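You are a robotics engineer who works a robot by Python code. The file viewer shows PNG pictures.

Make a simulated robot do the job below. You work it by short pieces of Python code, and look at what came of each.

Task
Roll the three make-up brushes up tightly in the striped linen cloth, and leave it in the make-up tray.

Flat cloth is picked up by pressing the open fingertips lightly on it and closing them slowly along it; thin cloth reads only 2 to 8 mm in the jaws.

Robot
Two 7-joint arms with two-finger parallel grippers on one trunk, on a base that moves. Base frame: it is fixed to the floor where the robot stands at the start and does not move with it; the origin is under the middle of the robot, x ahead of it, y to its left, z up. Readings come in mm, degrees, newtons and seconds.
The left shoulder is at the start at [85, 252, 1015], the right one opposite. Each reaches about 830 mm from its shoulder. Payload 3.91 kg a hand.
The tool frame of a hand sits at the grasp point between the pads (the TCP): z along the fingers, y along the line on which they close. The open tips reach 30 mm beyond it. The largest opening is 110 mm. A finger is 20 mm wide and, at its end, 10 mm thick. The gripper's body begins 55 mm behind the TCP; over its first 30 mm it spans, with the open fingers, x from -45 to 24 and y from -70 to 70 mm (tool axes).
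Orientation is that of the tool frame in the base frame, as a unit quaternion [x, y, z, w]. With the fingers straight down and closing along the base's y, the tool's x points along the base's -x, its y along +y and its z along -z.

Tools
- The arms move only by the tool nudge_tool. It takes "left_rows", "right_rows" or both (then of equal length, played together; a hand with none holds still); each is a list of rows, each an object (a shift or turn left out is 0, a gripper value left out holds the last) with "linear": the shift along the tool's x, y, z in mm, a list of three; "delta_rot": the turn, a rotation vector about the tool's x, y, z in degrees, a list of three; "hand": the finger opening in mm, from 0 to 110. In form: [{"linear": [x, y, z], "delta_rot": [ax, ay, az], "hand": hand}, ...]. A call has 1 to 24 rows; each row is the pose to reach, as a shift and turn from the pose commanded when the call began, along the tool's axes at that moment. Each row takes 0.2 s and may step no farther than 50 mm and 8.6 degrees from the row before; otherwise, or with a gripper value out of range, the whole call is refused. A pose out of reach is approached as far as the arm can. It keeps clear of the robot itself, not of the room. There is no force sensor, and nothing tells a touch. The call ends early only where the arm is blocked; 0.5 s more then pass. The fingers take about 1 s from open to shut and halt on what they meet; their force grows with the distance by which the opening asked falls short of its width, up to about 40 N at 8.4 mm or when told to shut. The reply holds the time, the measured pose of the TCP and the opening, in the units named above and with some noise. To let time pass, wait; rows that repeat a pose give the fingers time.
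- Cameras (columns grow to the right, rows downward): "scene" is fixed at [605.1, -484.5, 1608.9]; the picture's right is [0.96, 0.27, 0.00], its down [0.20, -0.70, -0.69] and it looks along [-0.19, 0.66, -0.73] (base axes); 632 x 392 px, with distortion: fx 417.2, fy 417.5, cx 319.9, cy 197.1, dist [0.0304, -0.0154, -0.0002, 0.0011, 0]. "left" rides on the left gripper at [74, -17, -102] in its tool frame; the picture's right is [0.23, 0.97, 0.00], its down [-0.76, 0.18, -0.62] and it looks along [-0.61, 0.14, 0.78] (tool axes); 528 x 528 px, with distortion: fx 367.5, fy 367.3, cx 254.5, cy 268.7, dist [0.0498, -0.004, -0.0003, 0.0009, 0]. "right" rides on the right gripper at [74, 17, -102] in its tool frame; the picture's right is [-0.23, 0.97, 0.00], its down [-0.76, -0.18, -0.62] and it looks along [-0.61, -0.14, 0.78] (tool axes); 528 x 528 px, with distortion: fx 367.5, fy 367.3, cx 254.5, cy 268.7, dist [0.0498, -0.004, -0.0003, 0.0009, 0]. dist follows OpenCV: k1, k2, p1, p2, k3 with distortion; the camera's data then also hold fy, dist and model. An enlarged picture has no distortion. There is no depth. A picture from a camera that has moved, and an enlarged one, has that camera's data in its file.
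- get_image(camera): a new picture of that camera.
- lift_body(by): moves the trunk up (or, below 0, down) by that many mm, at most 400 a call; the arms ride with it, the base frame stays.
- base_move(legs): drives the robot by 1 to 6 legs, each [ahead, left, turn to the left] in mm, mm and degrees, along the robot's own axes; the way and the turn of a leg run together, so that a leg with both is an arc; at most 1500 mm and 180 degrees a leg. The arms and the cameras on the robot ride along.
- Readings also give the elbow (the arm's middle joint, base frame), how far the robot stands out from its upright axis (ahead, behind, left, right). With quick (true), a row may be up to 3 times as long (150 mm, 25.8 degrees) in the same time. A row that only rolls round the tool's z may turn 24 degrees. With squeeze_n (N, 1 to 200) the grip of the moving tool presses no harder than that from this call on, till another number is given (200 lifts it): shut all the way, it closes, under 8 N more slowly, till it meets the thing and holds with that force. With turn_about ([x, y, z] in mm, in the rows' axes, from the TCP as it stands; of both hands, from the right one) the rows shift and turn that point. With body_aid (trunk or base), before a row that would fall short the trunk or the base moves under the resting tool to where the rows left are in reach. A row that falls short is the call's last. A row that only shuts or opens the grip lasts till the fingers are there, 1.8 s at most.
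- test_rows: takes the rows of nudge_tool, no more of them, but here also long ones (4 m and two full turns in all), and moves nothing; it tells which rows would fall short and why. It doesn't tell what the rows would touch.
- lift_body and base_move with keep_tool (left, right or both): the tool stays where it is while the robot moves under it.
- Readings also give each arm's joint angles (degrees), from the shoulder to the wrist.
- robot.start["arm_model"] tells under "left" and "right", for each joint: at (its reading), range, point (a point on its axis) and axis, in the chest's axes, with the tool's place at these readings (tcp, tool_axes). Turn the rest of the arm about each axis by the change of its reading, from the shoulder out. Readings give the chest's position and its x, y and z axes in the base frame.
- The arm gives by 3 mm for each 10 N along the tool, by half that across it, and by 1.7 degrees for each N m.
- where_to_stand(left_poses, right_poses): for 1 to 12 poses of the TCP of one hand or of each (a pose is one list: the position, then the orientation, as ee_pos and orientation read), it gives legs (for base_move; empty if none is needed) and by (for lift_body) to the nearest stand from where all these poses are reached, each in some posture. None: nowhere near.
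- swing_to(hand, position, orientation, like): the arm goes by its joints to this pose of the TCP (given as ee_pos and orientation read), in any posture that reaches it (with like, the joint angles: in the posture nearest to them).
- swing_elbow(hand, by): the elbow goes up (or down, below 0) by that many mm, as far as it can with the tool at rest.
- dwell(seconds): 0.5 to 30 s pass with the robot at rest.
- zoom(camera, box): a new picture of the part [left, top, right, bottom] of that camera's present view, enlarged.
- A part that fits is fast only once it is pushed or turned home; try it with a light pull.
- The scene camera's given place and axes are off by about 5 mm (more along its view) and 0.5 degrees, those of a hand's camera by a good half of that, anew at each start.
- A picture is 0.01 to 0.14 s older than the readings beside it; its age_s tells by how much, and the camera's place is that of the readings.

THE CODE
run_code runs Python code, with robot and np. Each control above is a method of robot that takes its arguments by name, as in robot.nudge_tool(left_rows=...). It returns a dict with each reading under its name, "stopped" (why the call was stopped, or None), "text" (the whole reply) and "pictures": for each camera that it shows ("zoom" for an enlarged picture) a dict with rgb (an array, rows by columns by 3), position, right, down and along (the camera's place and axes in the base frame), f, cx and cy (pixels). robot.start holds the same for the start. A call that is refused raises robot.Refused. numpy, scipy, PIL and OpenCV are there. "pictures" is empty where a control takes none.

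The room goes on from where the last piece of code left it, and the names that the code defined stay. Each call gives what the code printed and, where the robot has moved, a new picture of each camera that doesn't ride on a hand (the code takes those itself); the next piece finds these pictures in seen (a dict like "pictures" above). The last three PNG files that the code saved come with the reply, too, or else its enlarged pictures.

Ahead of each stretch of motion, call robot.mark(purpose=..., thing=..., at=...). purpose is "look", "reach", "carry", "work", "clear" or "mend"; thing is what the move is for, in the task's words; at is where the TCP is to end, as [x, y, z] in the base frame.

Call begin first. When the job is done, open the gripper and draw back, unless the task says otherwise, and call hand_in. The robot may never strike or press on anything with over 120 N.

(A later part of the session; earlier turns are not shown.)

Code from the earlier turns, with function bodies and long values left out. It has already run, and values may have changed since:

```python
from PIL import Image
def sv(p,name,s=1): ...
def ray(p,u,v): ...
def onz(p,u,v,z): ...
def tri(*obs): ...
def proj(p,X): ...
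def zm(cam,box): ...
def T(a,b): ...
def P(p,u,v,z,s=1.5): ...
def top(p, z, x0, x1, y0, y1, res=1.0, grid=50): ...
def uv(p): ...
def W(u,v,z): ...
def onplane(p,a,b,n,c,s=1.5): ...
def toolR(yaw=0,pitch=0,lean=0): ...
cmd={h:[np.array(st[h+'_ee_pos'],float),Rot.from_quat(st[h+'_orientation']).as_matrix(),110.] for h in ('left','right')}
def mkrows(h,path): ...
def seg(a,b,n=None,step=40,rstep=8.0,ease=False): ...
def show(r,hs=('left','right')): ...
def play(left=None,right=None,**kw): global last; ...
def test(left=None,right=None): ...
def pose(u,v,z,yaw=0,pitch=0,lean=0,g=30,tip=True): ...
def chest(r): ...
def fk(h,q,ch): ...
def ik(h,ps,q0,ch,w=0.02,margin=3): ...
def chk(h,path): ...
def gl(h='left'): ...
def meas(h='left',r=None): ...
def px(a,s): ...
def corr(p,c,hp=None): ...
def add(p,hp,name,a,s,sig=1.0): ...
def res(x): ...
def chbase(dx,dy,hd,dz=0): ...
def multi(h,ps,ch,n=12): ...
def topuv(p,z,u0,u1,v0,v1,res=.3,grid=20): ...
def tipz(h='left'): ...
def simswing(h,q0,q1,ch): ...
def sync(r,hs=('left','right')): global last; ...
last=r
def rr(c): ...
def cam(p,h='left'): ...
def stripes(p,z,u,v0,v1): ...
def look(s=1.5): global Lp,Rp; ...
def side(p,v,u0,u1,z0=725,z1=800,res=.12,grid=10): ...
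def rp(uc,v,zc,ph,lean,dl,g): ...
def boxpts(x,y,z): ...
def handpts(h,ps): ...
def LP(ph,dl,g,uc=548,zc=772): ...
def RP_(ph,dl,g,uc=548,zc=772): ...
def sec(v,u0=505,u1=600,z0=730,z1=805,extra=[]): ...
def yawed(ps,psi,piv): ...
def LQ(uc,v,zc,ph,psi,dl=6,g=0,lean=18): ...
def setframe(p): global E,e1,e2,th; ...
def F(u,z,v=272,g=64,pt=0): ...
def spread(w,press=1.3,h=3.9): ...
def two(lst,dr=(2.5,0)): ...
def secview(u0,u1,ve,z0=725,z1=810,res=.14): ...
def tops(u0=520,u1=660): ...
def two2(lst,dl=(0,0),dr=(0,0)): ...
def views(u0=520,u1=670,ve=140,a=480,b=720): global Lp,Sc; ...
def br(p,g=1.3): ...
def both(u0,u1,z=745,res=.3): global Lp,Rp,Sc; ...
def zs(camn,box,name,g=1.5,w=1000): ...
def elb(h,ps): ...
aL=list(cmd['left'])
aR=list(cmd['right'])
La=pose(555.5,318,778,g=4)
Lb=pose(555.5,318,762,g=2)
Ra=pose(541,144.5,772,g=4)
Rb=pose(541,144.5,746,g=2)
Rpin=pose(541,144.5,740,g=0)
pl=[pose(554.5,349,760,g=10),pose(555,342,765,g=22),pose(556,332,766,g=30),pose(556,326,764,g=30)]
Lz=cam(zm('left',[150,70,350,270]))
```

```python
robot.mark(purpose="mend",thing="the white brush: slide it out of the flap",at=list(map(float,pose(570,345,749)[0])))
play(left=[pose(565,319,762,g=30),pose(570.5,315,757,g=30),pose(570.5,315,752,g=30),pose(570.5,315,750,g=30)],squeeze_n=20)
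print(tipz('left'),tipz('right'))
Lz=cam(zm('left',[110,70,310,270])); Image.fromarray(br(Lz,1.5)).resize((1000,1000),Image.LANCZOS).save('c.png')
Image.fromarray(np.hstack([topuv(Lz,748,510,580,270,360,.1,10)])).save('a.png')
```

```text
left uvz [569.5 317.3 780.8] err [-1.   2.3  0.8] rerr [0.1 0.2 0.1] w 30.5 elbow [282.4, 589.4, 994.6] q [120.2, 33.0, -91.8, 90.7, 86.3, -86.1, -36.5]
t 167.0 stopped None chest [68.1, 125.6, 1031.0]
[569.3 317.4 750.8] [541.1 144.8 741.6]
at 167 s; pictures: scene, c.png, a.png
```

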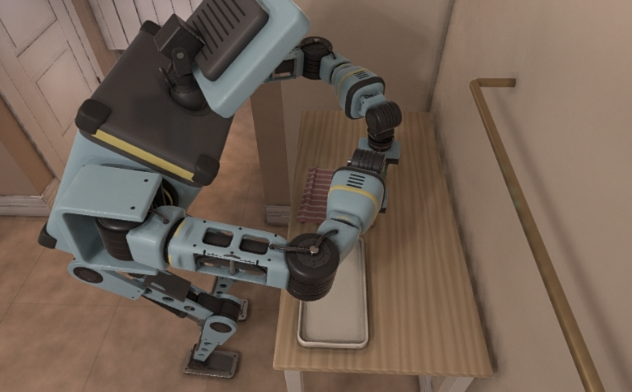

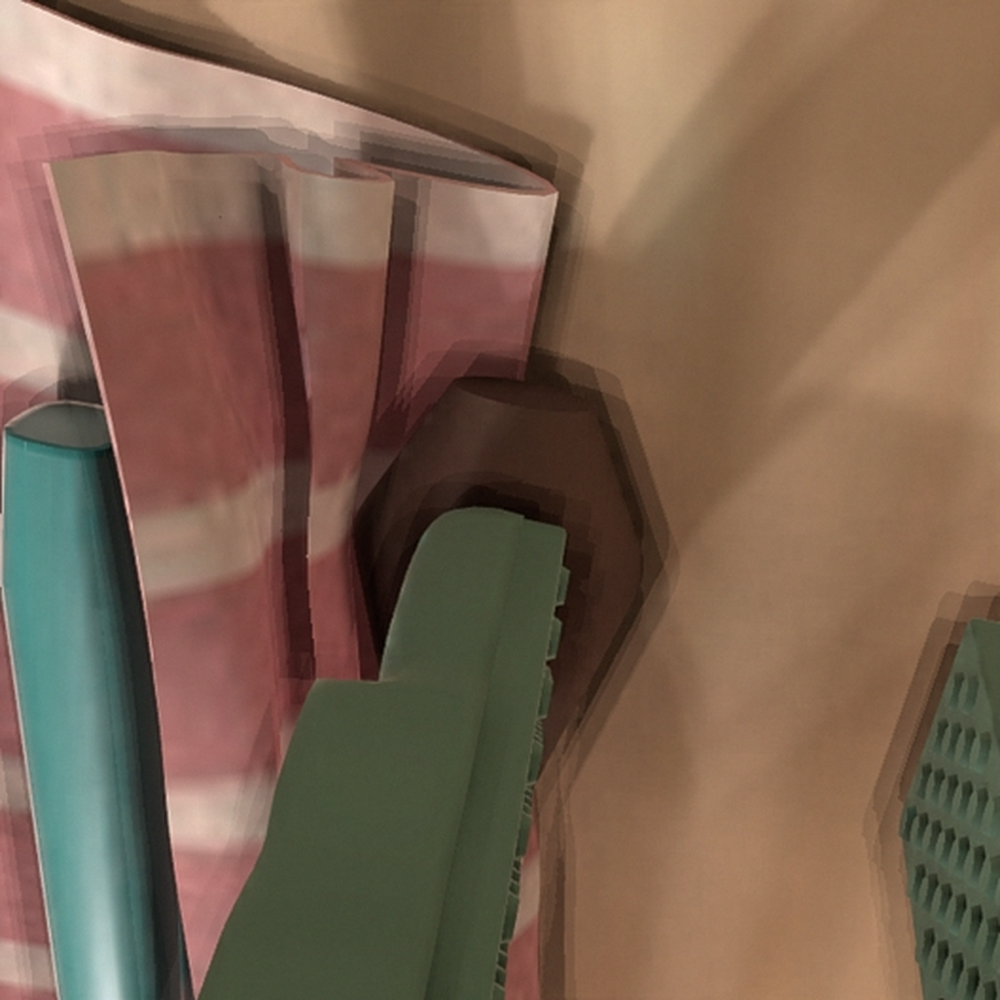

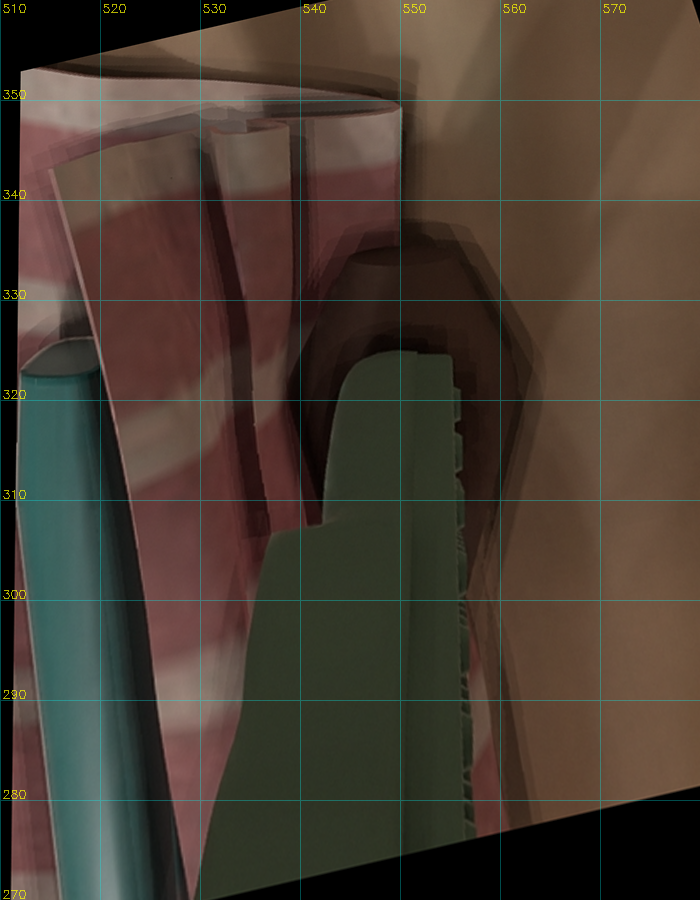

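```python
play(left=[pose(571,318,749.7,g=30),pose(572,323,749.4,g=30),pose(573.5,329,749.1,g=30),pose(575,335,748.8,g=30)],squeeze_n=20)
print(tipz('left'),tipz('right'))
Lz=cam(zm('left',[80,90,320,330])); Image.fromarray(br(Lz,1.5)).resize((1000,1000),Image.LANCZOS).save('c.png')
Image.fromarray(np.hstack([topuv(Lz,748,500,580,270,370,.1,10)])).save('a.png')
sv(gl('right'),'b.png',1.5)
```

```text
left uvz [574.7 333.7 780.2] err [-0.3 -1.3  1.4] rerr [-0.4  0.4 -0.1] w 30.7 elbow [275.8, 602.2, 994.9] q [119.9, 34.8, -91.3, 89.9, 86.7, -86.0, -39.3]
t 168.1 stopped None chest [67.9, 125.2, 1031.0]
[574.5 333.5 750.2] [540.9 144.6 741.6]
at 169 s; pictures: scene, c.png, a.png, b.png
```

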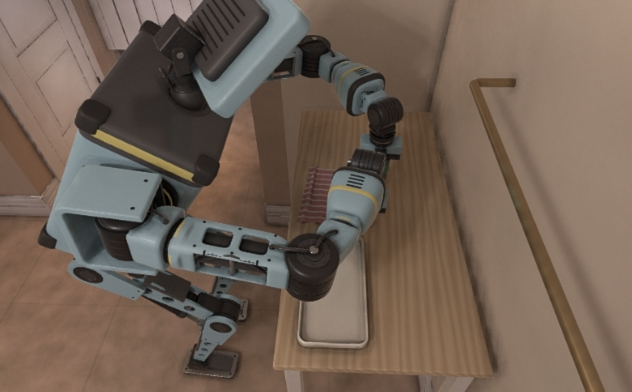

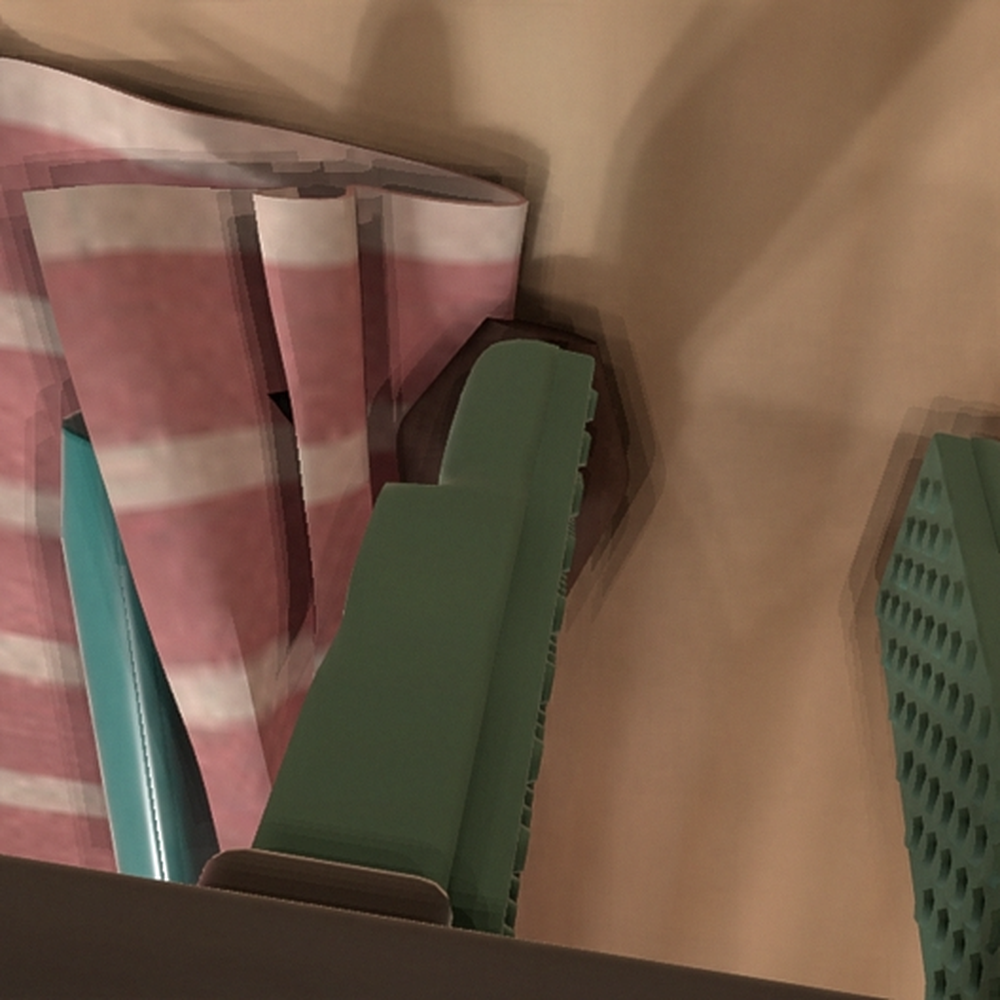

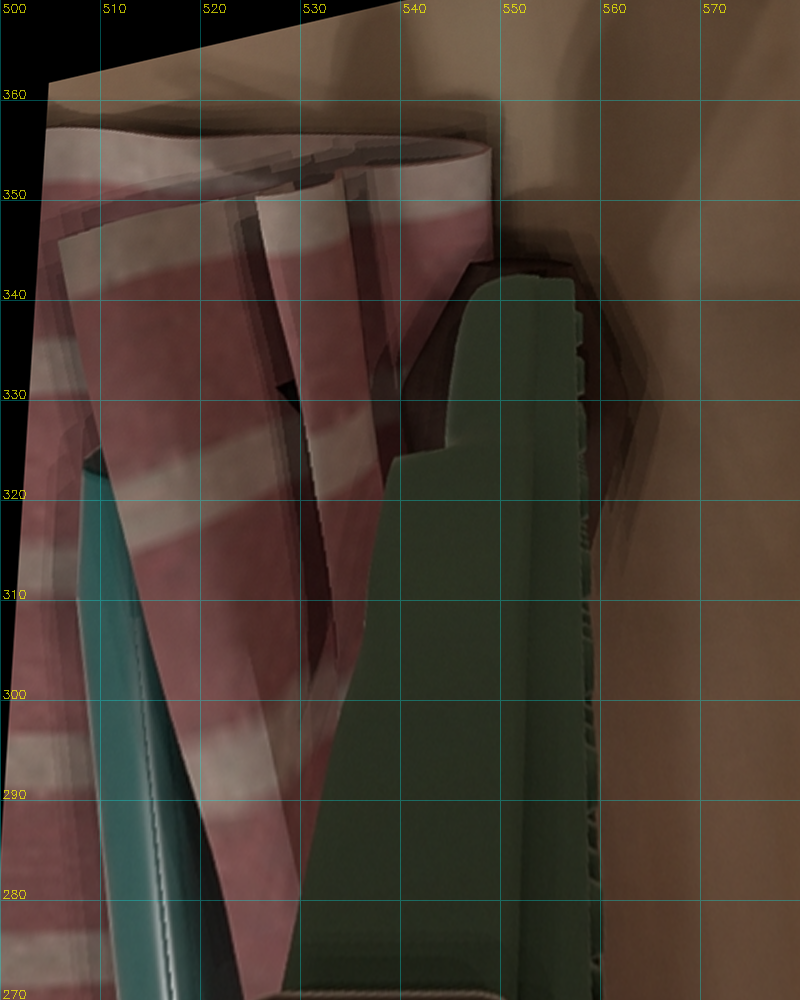

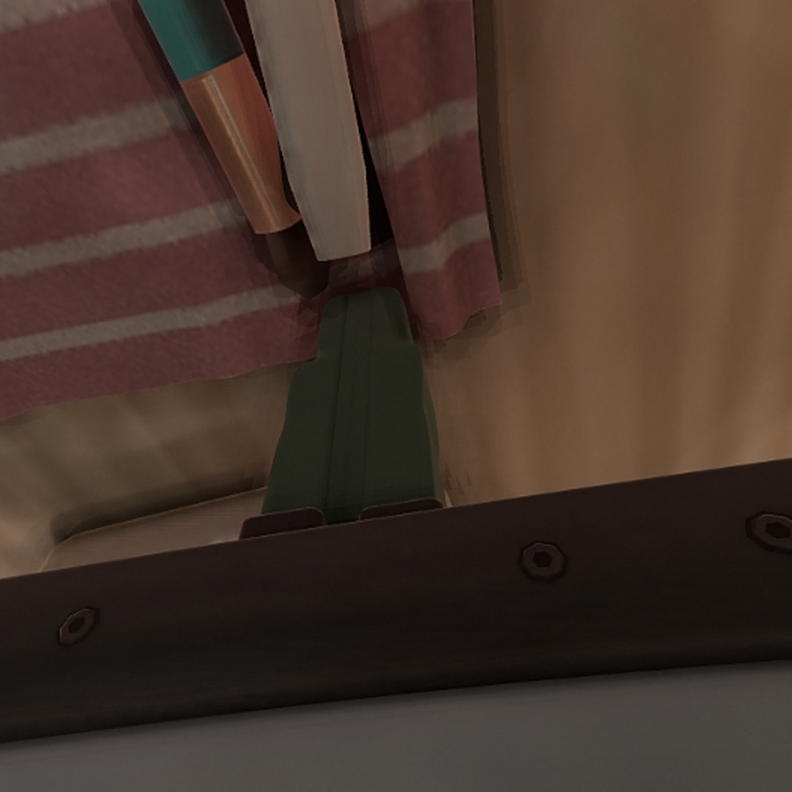

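```python
play(left=[pose(578,333,749,g=30),pose(582,331,748.6,g=30),pose(586,330,748,g=30),pose(588,330,748.2,g=30),pose(588,330,753,g=32),pose(582,329,760,g=34),pose(570,327,762,g=36)],squeeze_n=20)
print(tipz('left'),tipz('right'))
Lz=cam(zm('left',[110,70,370,330])); Image.fromarray(br(Lz,1.5)).resize((1000,1000),Image.LANCZOS).save('c.png')
Image.fromarray(np.hstack([topuv(Lz,748,500,600,270,370,.1,10)])).save('a.png')
sv(gl('right'),'b.png',1.5)
```

```text
left uvz [568.9 328.9 791.8] err [-1.1  1.9 -0.2] rerr [ 0.1 -0.3 -0.2] w 34.7 elbow [275.6, 601.9, 1003.4] q [122.1, 35.1, -92.0, 92.5, 87.2, -86.6, -37.0]
t 170.7 stopped None chest [70.0, 126.4, 1027.2]
[569.1 329.  761.8] [540.8 144.9 741.6]
at 171 s; pictures: scene, c.png, a.png, b.png
```

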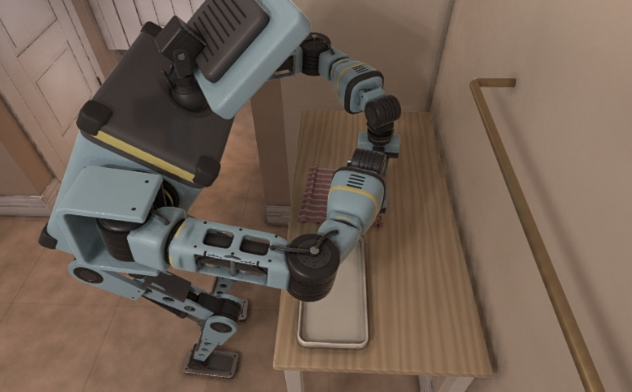

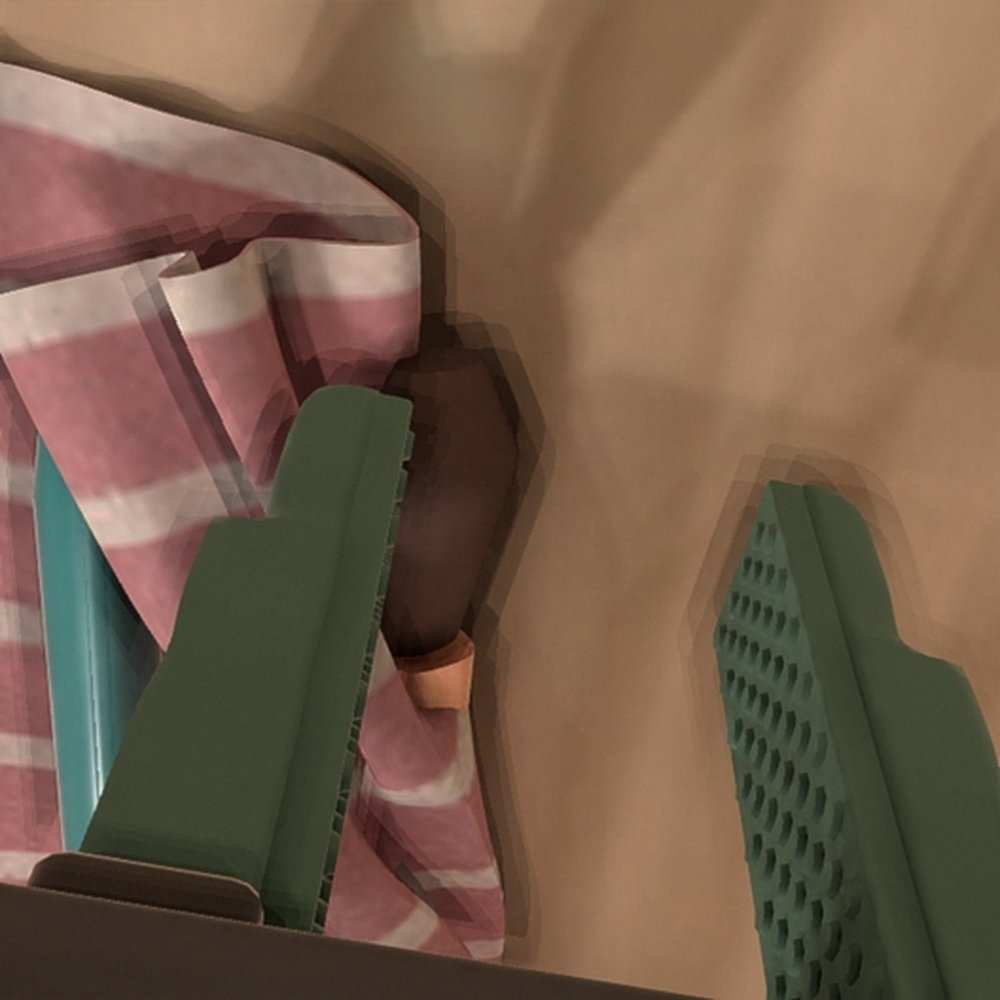

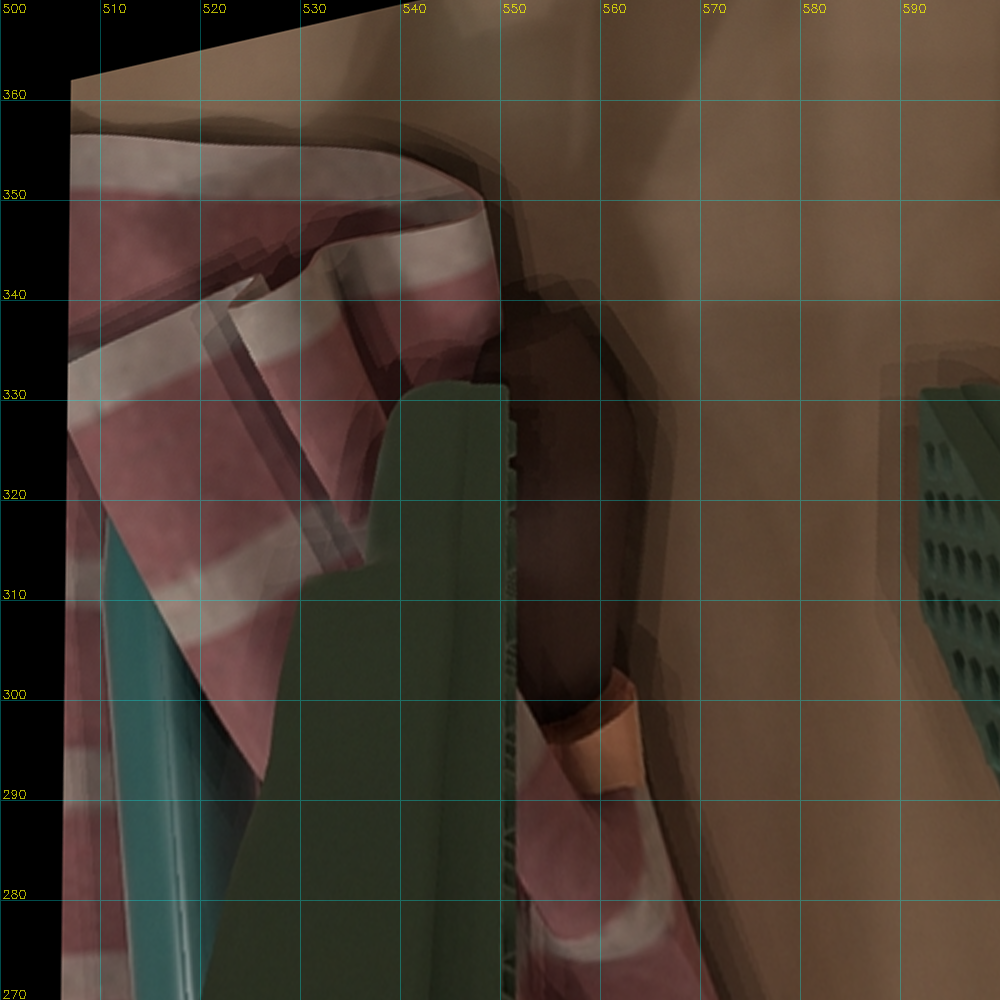

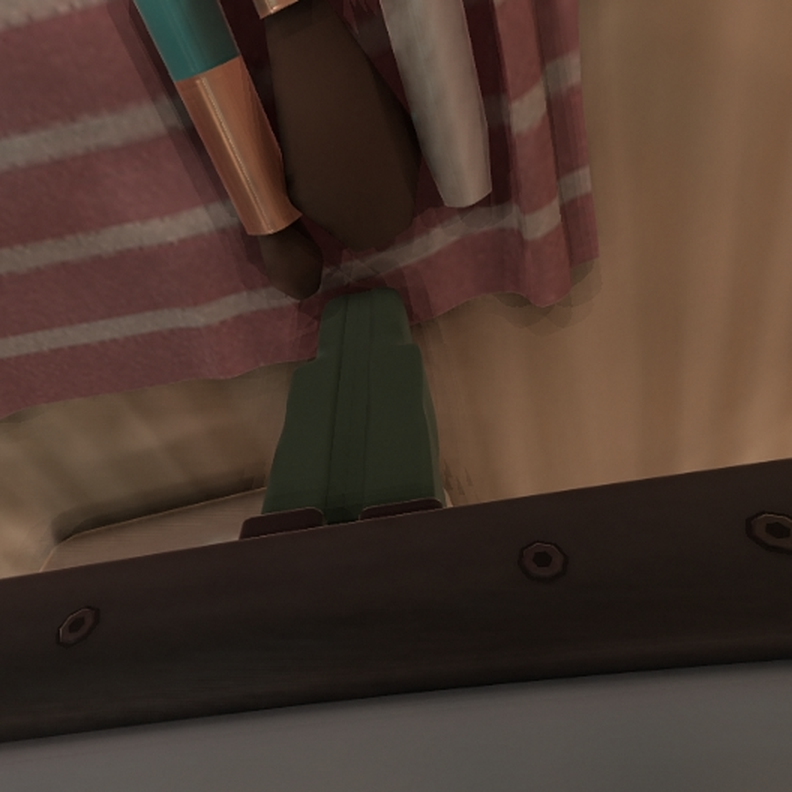

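```python
robot.mark(purpose="mend",thing="the white brush: grip its head",at=list(map(float,pose(556,320,749)[0])))
play(left=[pose(562,321,762,g=30),pose(558.5,318,758,g=28),pose(558.5,318,751,g=28)],squeeze_n=15)
print(tipz('left'))
Lz=cam(zm('left',[110,70,370,330])); Image.fromarray(br(Lz,1.5)).resize((1000,1000),Image.LANCZOS).save('c.png')
```

```text
left uvz [557.6 319.5 783.5] err [-0.9  1.5  2.5] rerr [ 0.2 -0.  -0.2] w 27.8 elbow [277.9, 601.2, 996.4] q [121.0, 34.9, -92.1, 94.7, 86.4, -86.1, -34.5]
t 171.6 stopped None chest [69.7, 126.3, 1027.3]
[557.6 319.5 753.5]
at 172 s; pictures: scene, c.png
```

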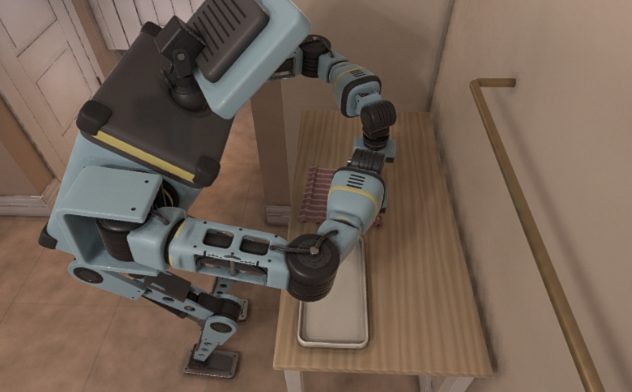

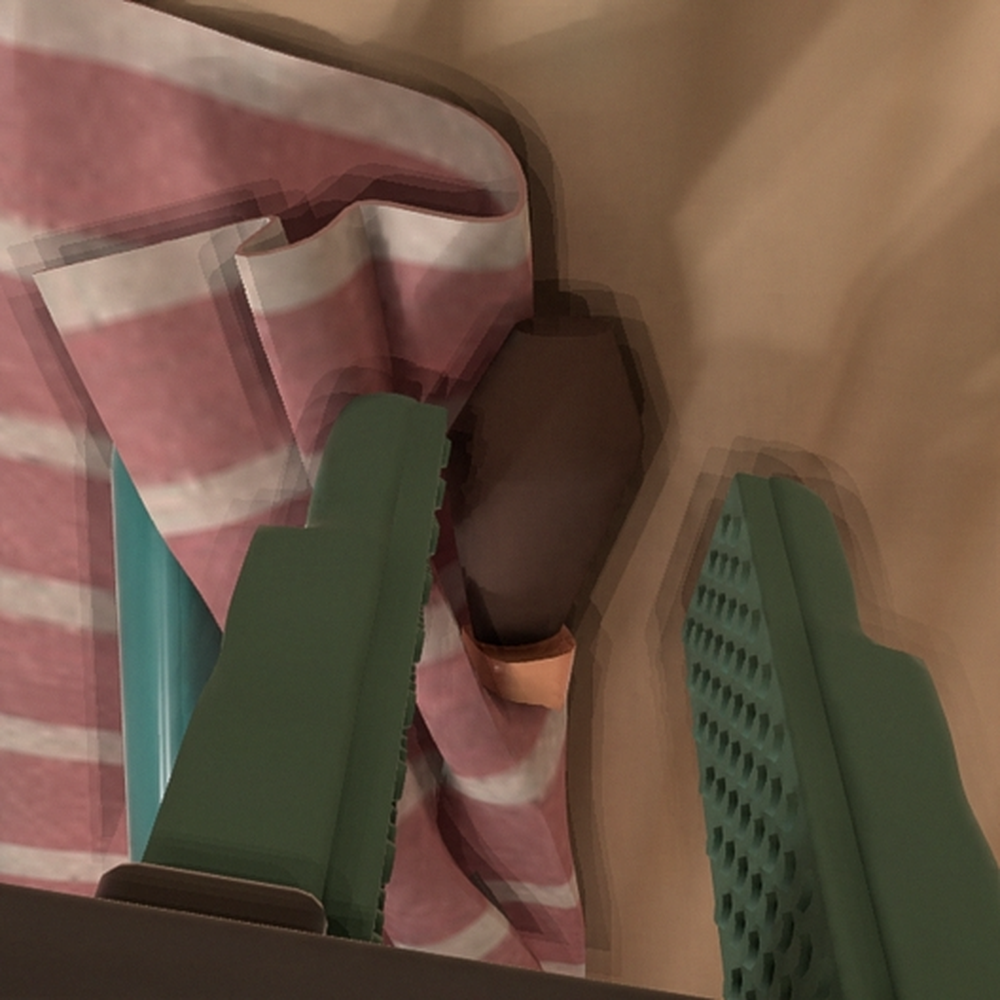

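```python
def fpose(uf,v,zf,pitch,g,lean=0):
    # (uf,zf): inner bottom edge of the FRONT finger
    c,s=np.cos(np.radians(pitch)),np.sin(np.radians(pitch))
    return pose(uf+g/2*c,v,zf-g/2*s,0,pitch,lean,g)
pl=[fpose(544.5,318,753,5,27),fpose(545,318,752,10,26),fpose(545.3,318,750.3,15,25),fpose(545.3,318,748.5,15,25)]
play(left=pl,squeeze_n=15)
print(tipz('left'), uv(pl[-1][0]+30*pl[-1][1][:,2]))
Lz=cam(zm('left',[110,70,370,330])); Image.fromarray(br(Lz,1.5)).resize((1000,1000),Image.LANCZOS).save('c.png')
```

```text
left uvz [563.4 319.4 775.7] err [-1.7  1.4  1.5] rerr [ 0.1 -0.2 -0.1] w 24.8 elbow [299.8, 568.8, 985.8] q [119.3, 27.8, -91.4, 78.1, 96.7, -95.6, -43.9]
t 173.7 stopped None chest [69.6, 126.2, 1027.3]
[555.7 319.5 746.7] [557.4 318.  745.3]
at 174 s; pictures: scene, c.png
```

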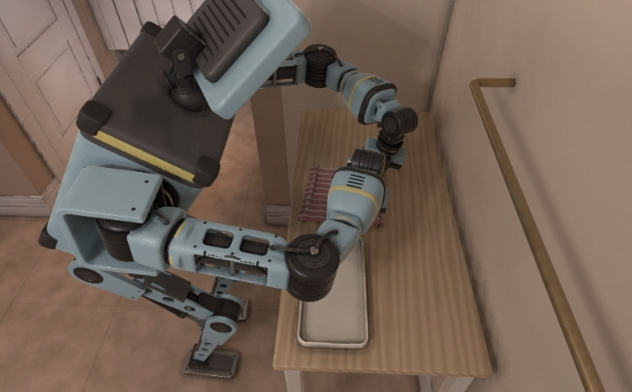

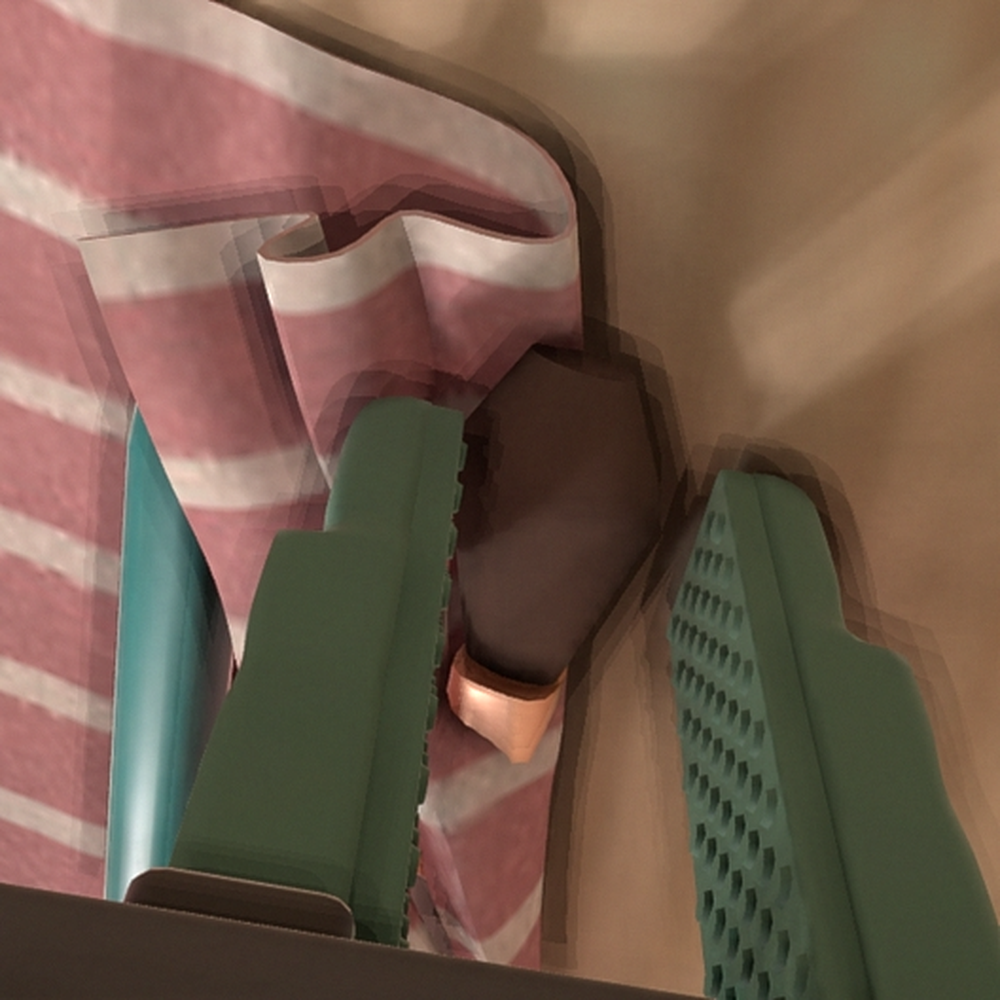

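```python
Rp=cam(gl('right'),'right'); Image.fromarray(br(Rp,1.6)).resize((1000,1000),Image.LANCZOS).save('b.png')
Image.fromarray(topuv(Rp,748,500,600,130,230,.1,10)).save('a.png')
zs('scene',[350,160,410,235],'c.png',1.4,800);
```

```text
at 175 s; pictures: b.png, a.png, c.png
```

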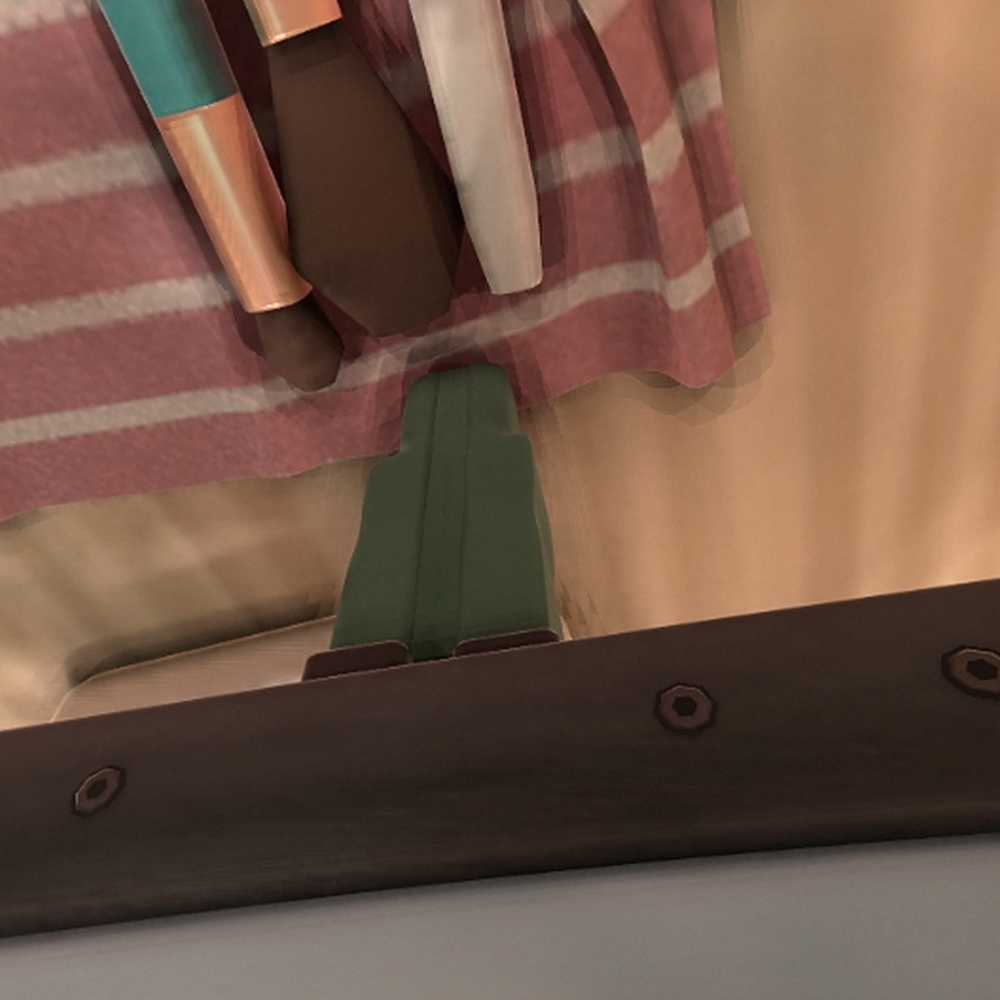

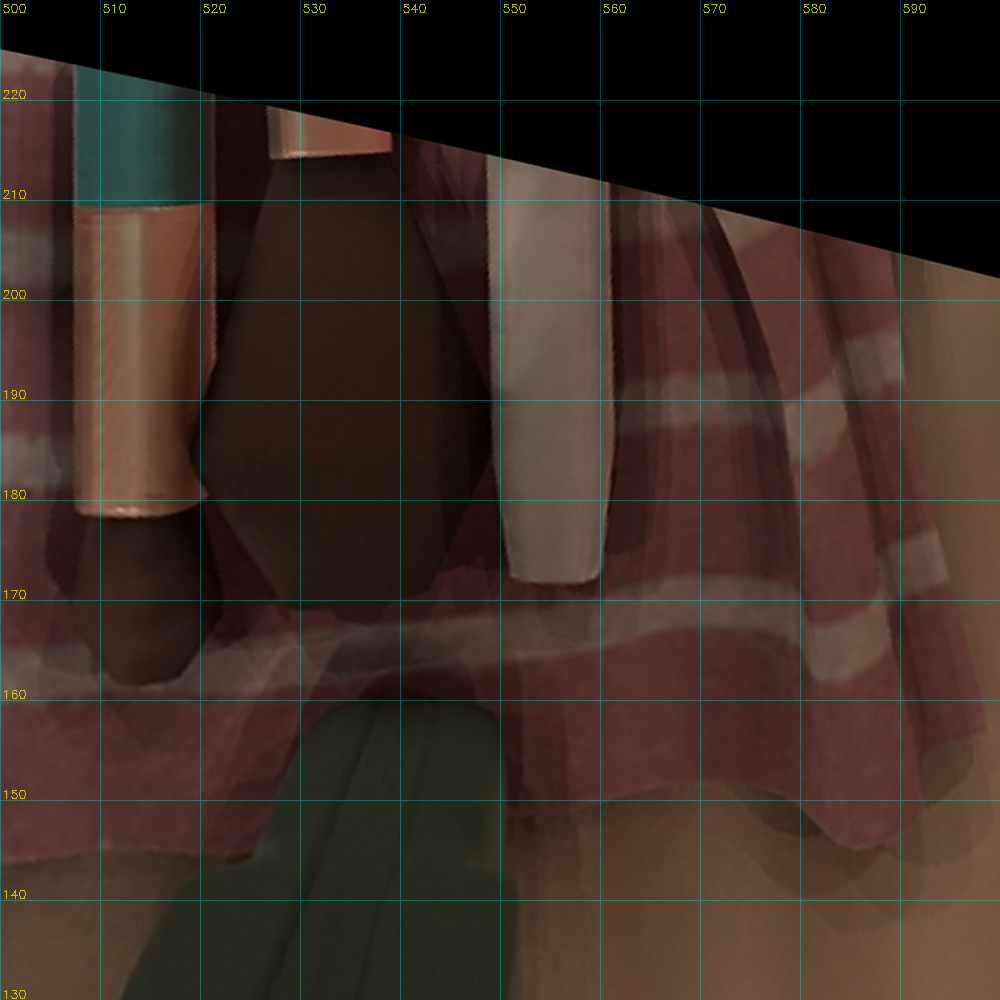

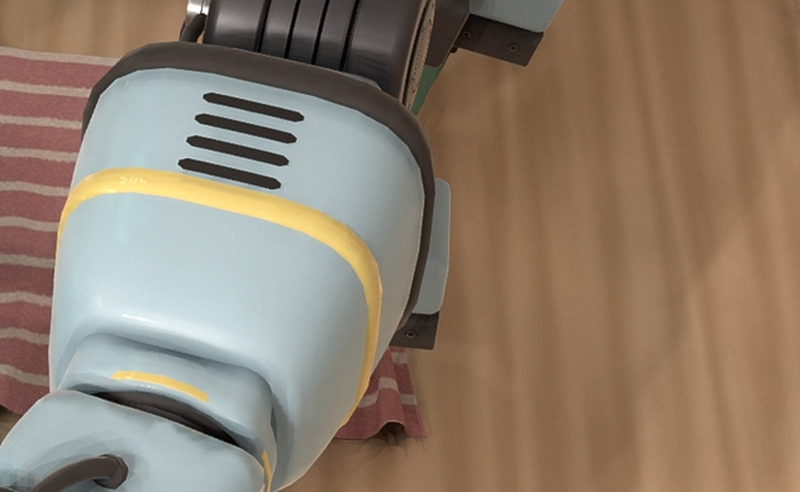

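```python
aL=list(cmd['left']); aR=list(cmd['right'])
La=pose(559,322,762,0,12,0,30); Lb=pose(562,345,772,0,0,0,34)
Ra=pose(543,146,762,0,0,-4,8); Rb=pose(557.5,214,764,0,0,-20,17)
pl=seg(aL,La,2)+seg(La,Lb,4); pr=seg(aR,Ra,2)+seg(Ra,Rb,4)
test(left=pl,right=pr)
robot.mark(purpose="mend",thing="the white brush: take its handle",at=list(map(float,pose(557.5,214,745,0,0,-20)[0])))
play(left=pl,right=pr,squeeze_n=15)
print(tipz('left'),tipz('right'))
both(490,610,z=748,res=.25)
zs('scene',[350,160,410,235],'c.png',1.4,800);
```

```text
every row is in reach
left uvz [561.2 345.8 802.4] err [-0.8  0.8  0.4] rerr [-0.  -0.2 -0. ] w 33.7 elbow [262.4, 616.4, 1005.4] q [123.0, 38.1, -91.5, 94.6, 88.2, -87.5, -38.0]
right uvz [557.7 205.4 792.8] err [0.2 1.7 0.6] rerr [0.1 0.2 0. ] w 16.9 elbow [468.8, -83.5, 953.3] q [113.3, 11.8, -81.7, 83.7, -96.5, 75.1, -15.5]
t 177.1 stopped None chest [69.6, 125.7, 1027.9]
[561.3 345.8 772.4] [557.6 215.8 764.6]
at 177 s; pictures: scene, a.png, b.png, c.png
```

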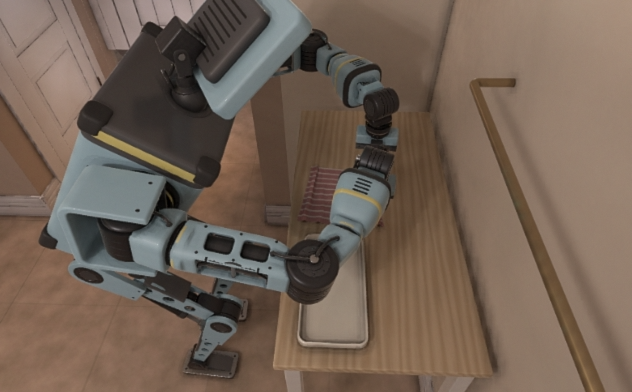

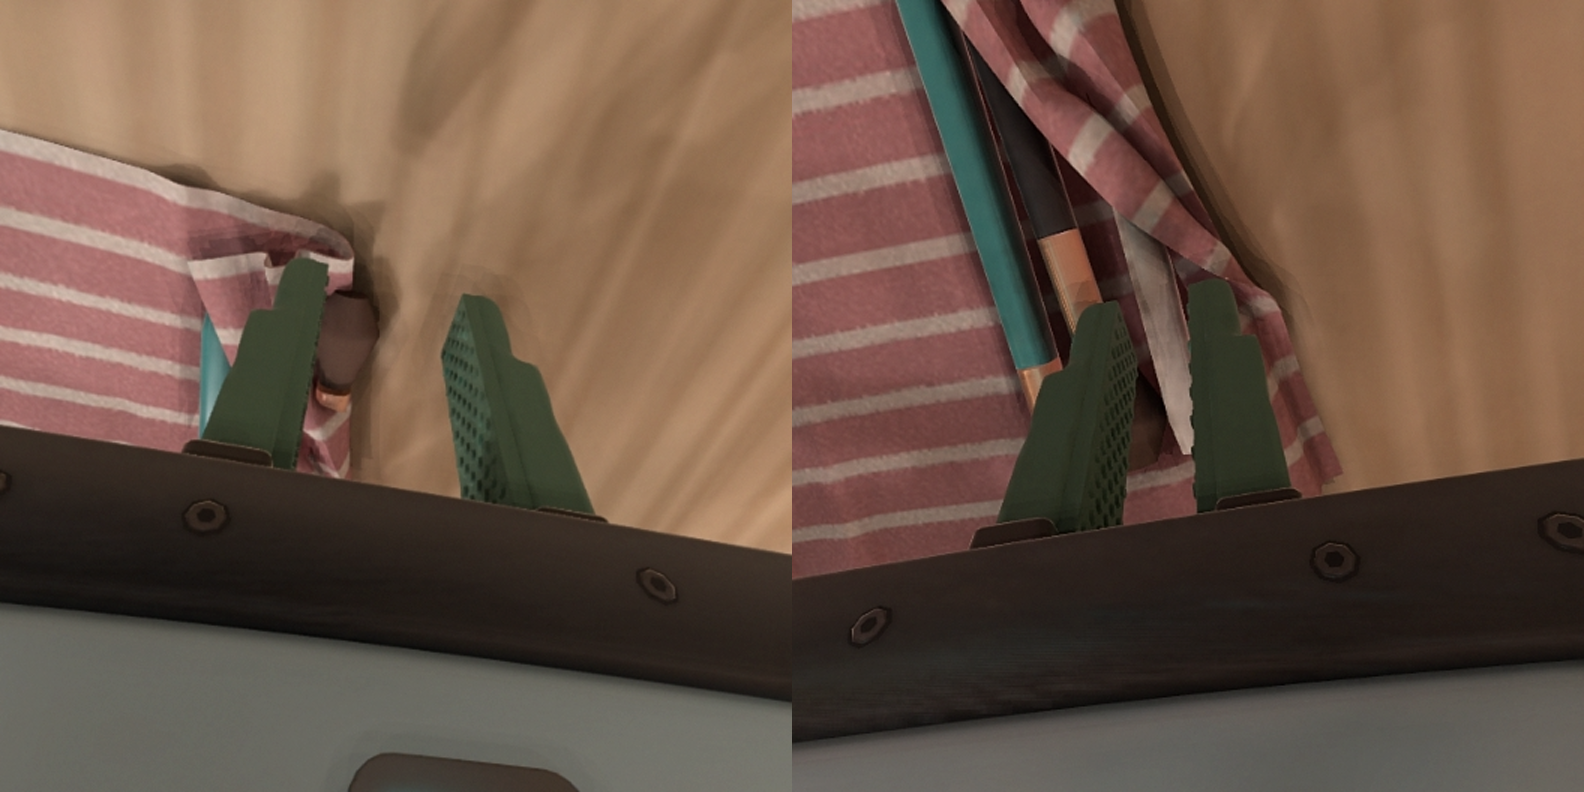

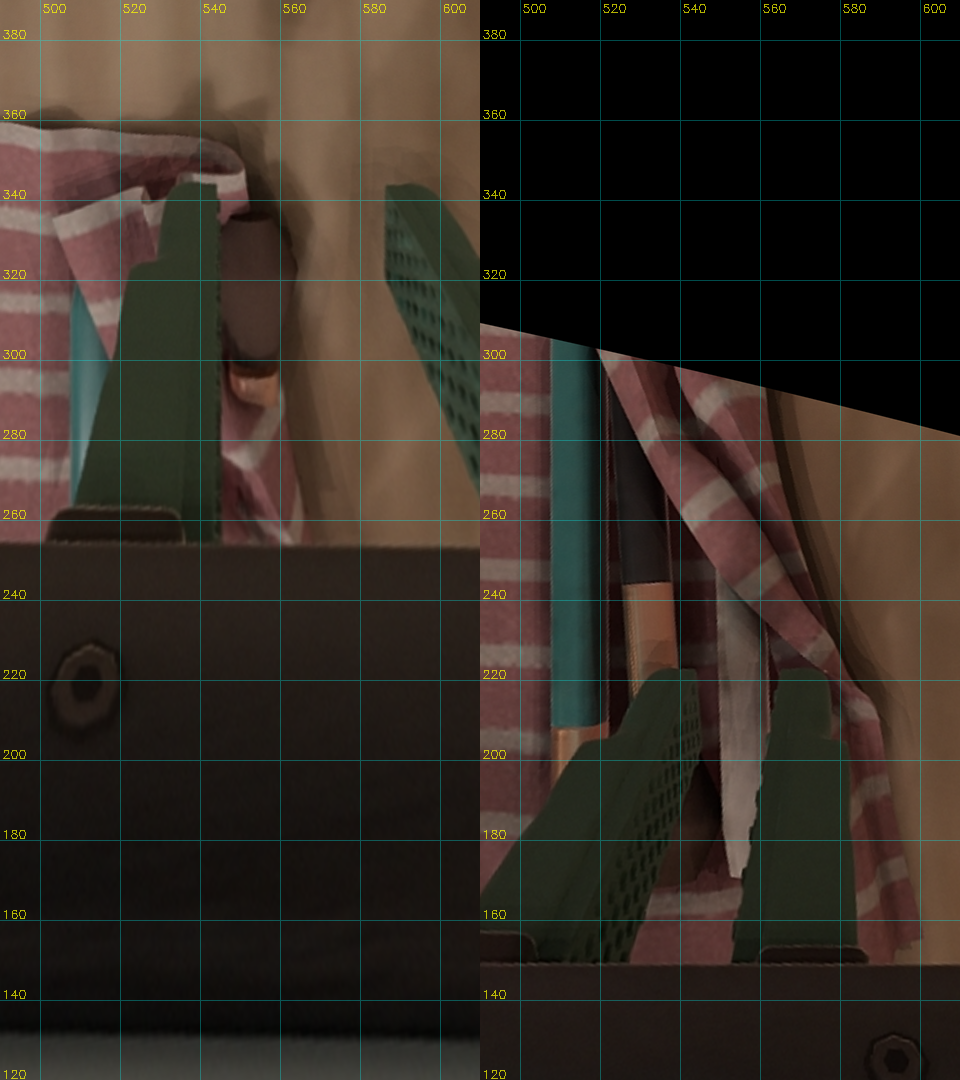

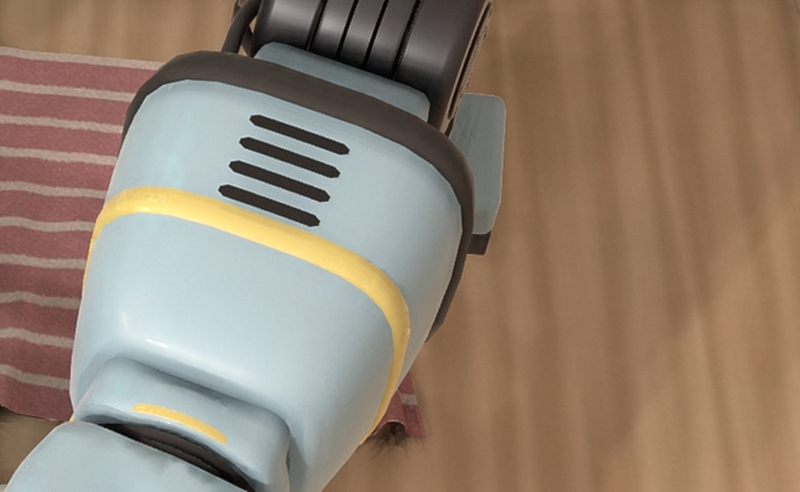

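```python
pr=[pose(557.4,215,754,0,0,-20,17),pose(557.3,215,747,0,0,-20,17),pose(557,215,744.3,0,0,-20,17),pose(556,215,744.3,0,0,-20,0)]
play(right=pr,squeeze_n=15)
print(tipz('right'))
if last['right_gripper_width']>7:
    pr=[pose(557,216,748,0,0,-20.5,0),pose(560,220,752,-1,0,-21.5,0),pose(563,225,754,-2,0,-22.5,0),pose(565,228,755,-2,0,-23,0)]
    robot.mark(purpose="mend",thing="the white brush: raise its head",at=list(map(float,pr[-1][0])))
    play(right=pr,squeeze_n=15)
both(490,610,z=755,res=.25)
zs('left',[110,70,370,330],'c.png');
```

```text
right uvz [556.7 204.9 773. ] err [0.7 0.1 0.5] rerr [ 0.2  0.3 -0. ] w 11.4 elbow [466.7, -83.7, 940.6] q [111.5, 11.8, -82.7, 83.3, -97.9, 73.4, -15.8]
t 178.2 stopped None chest [69.6, 125.5, 1027.9]
[556.6 215.2 744.8]
right uvz [566.2 214.7 782.7] err [ 1.2 -1.6  0.1] rerr [ 0.1 -0.1 -0.2] w 11.2 elbow [465.2, -78.4, 943.4] q [111.5, 10.9, -81.1, 81.3, -97.4, 72.0, -15.3]
t 179.7 stopped None chest [69.7, 125.5, 1027.9]
at 180 s; pictures: scene, a.png, b.png, c.png
```

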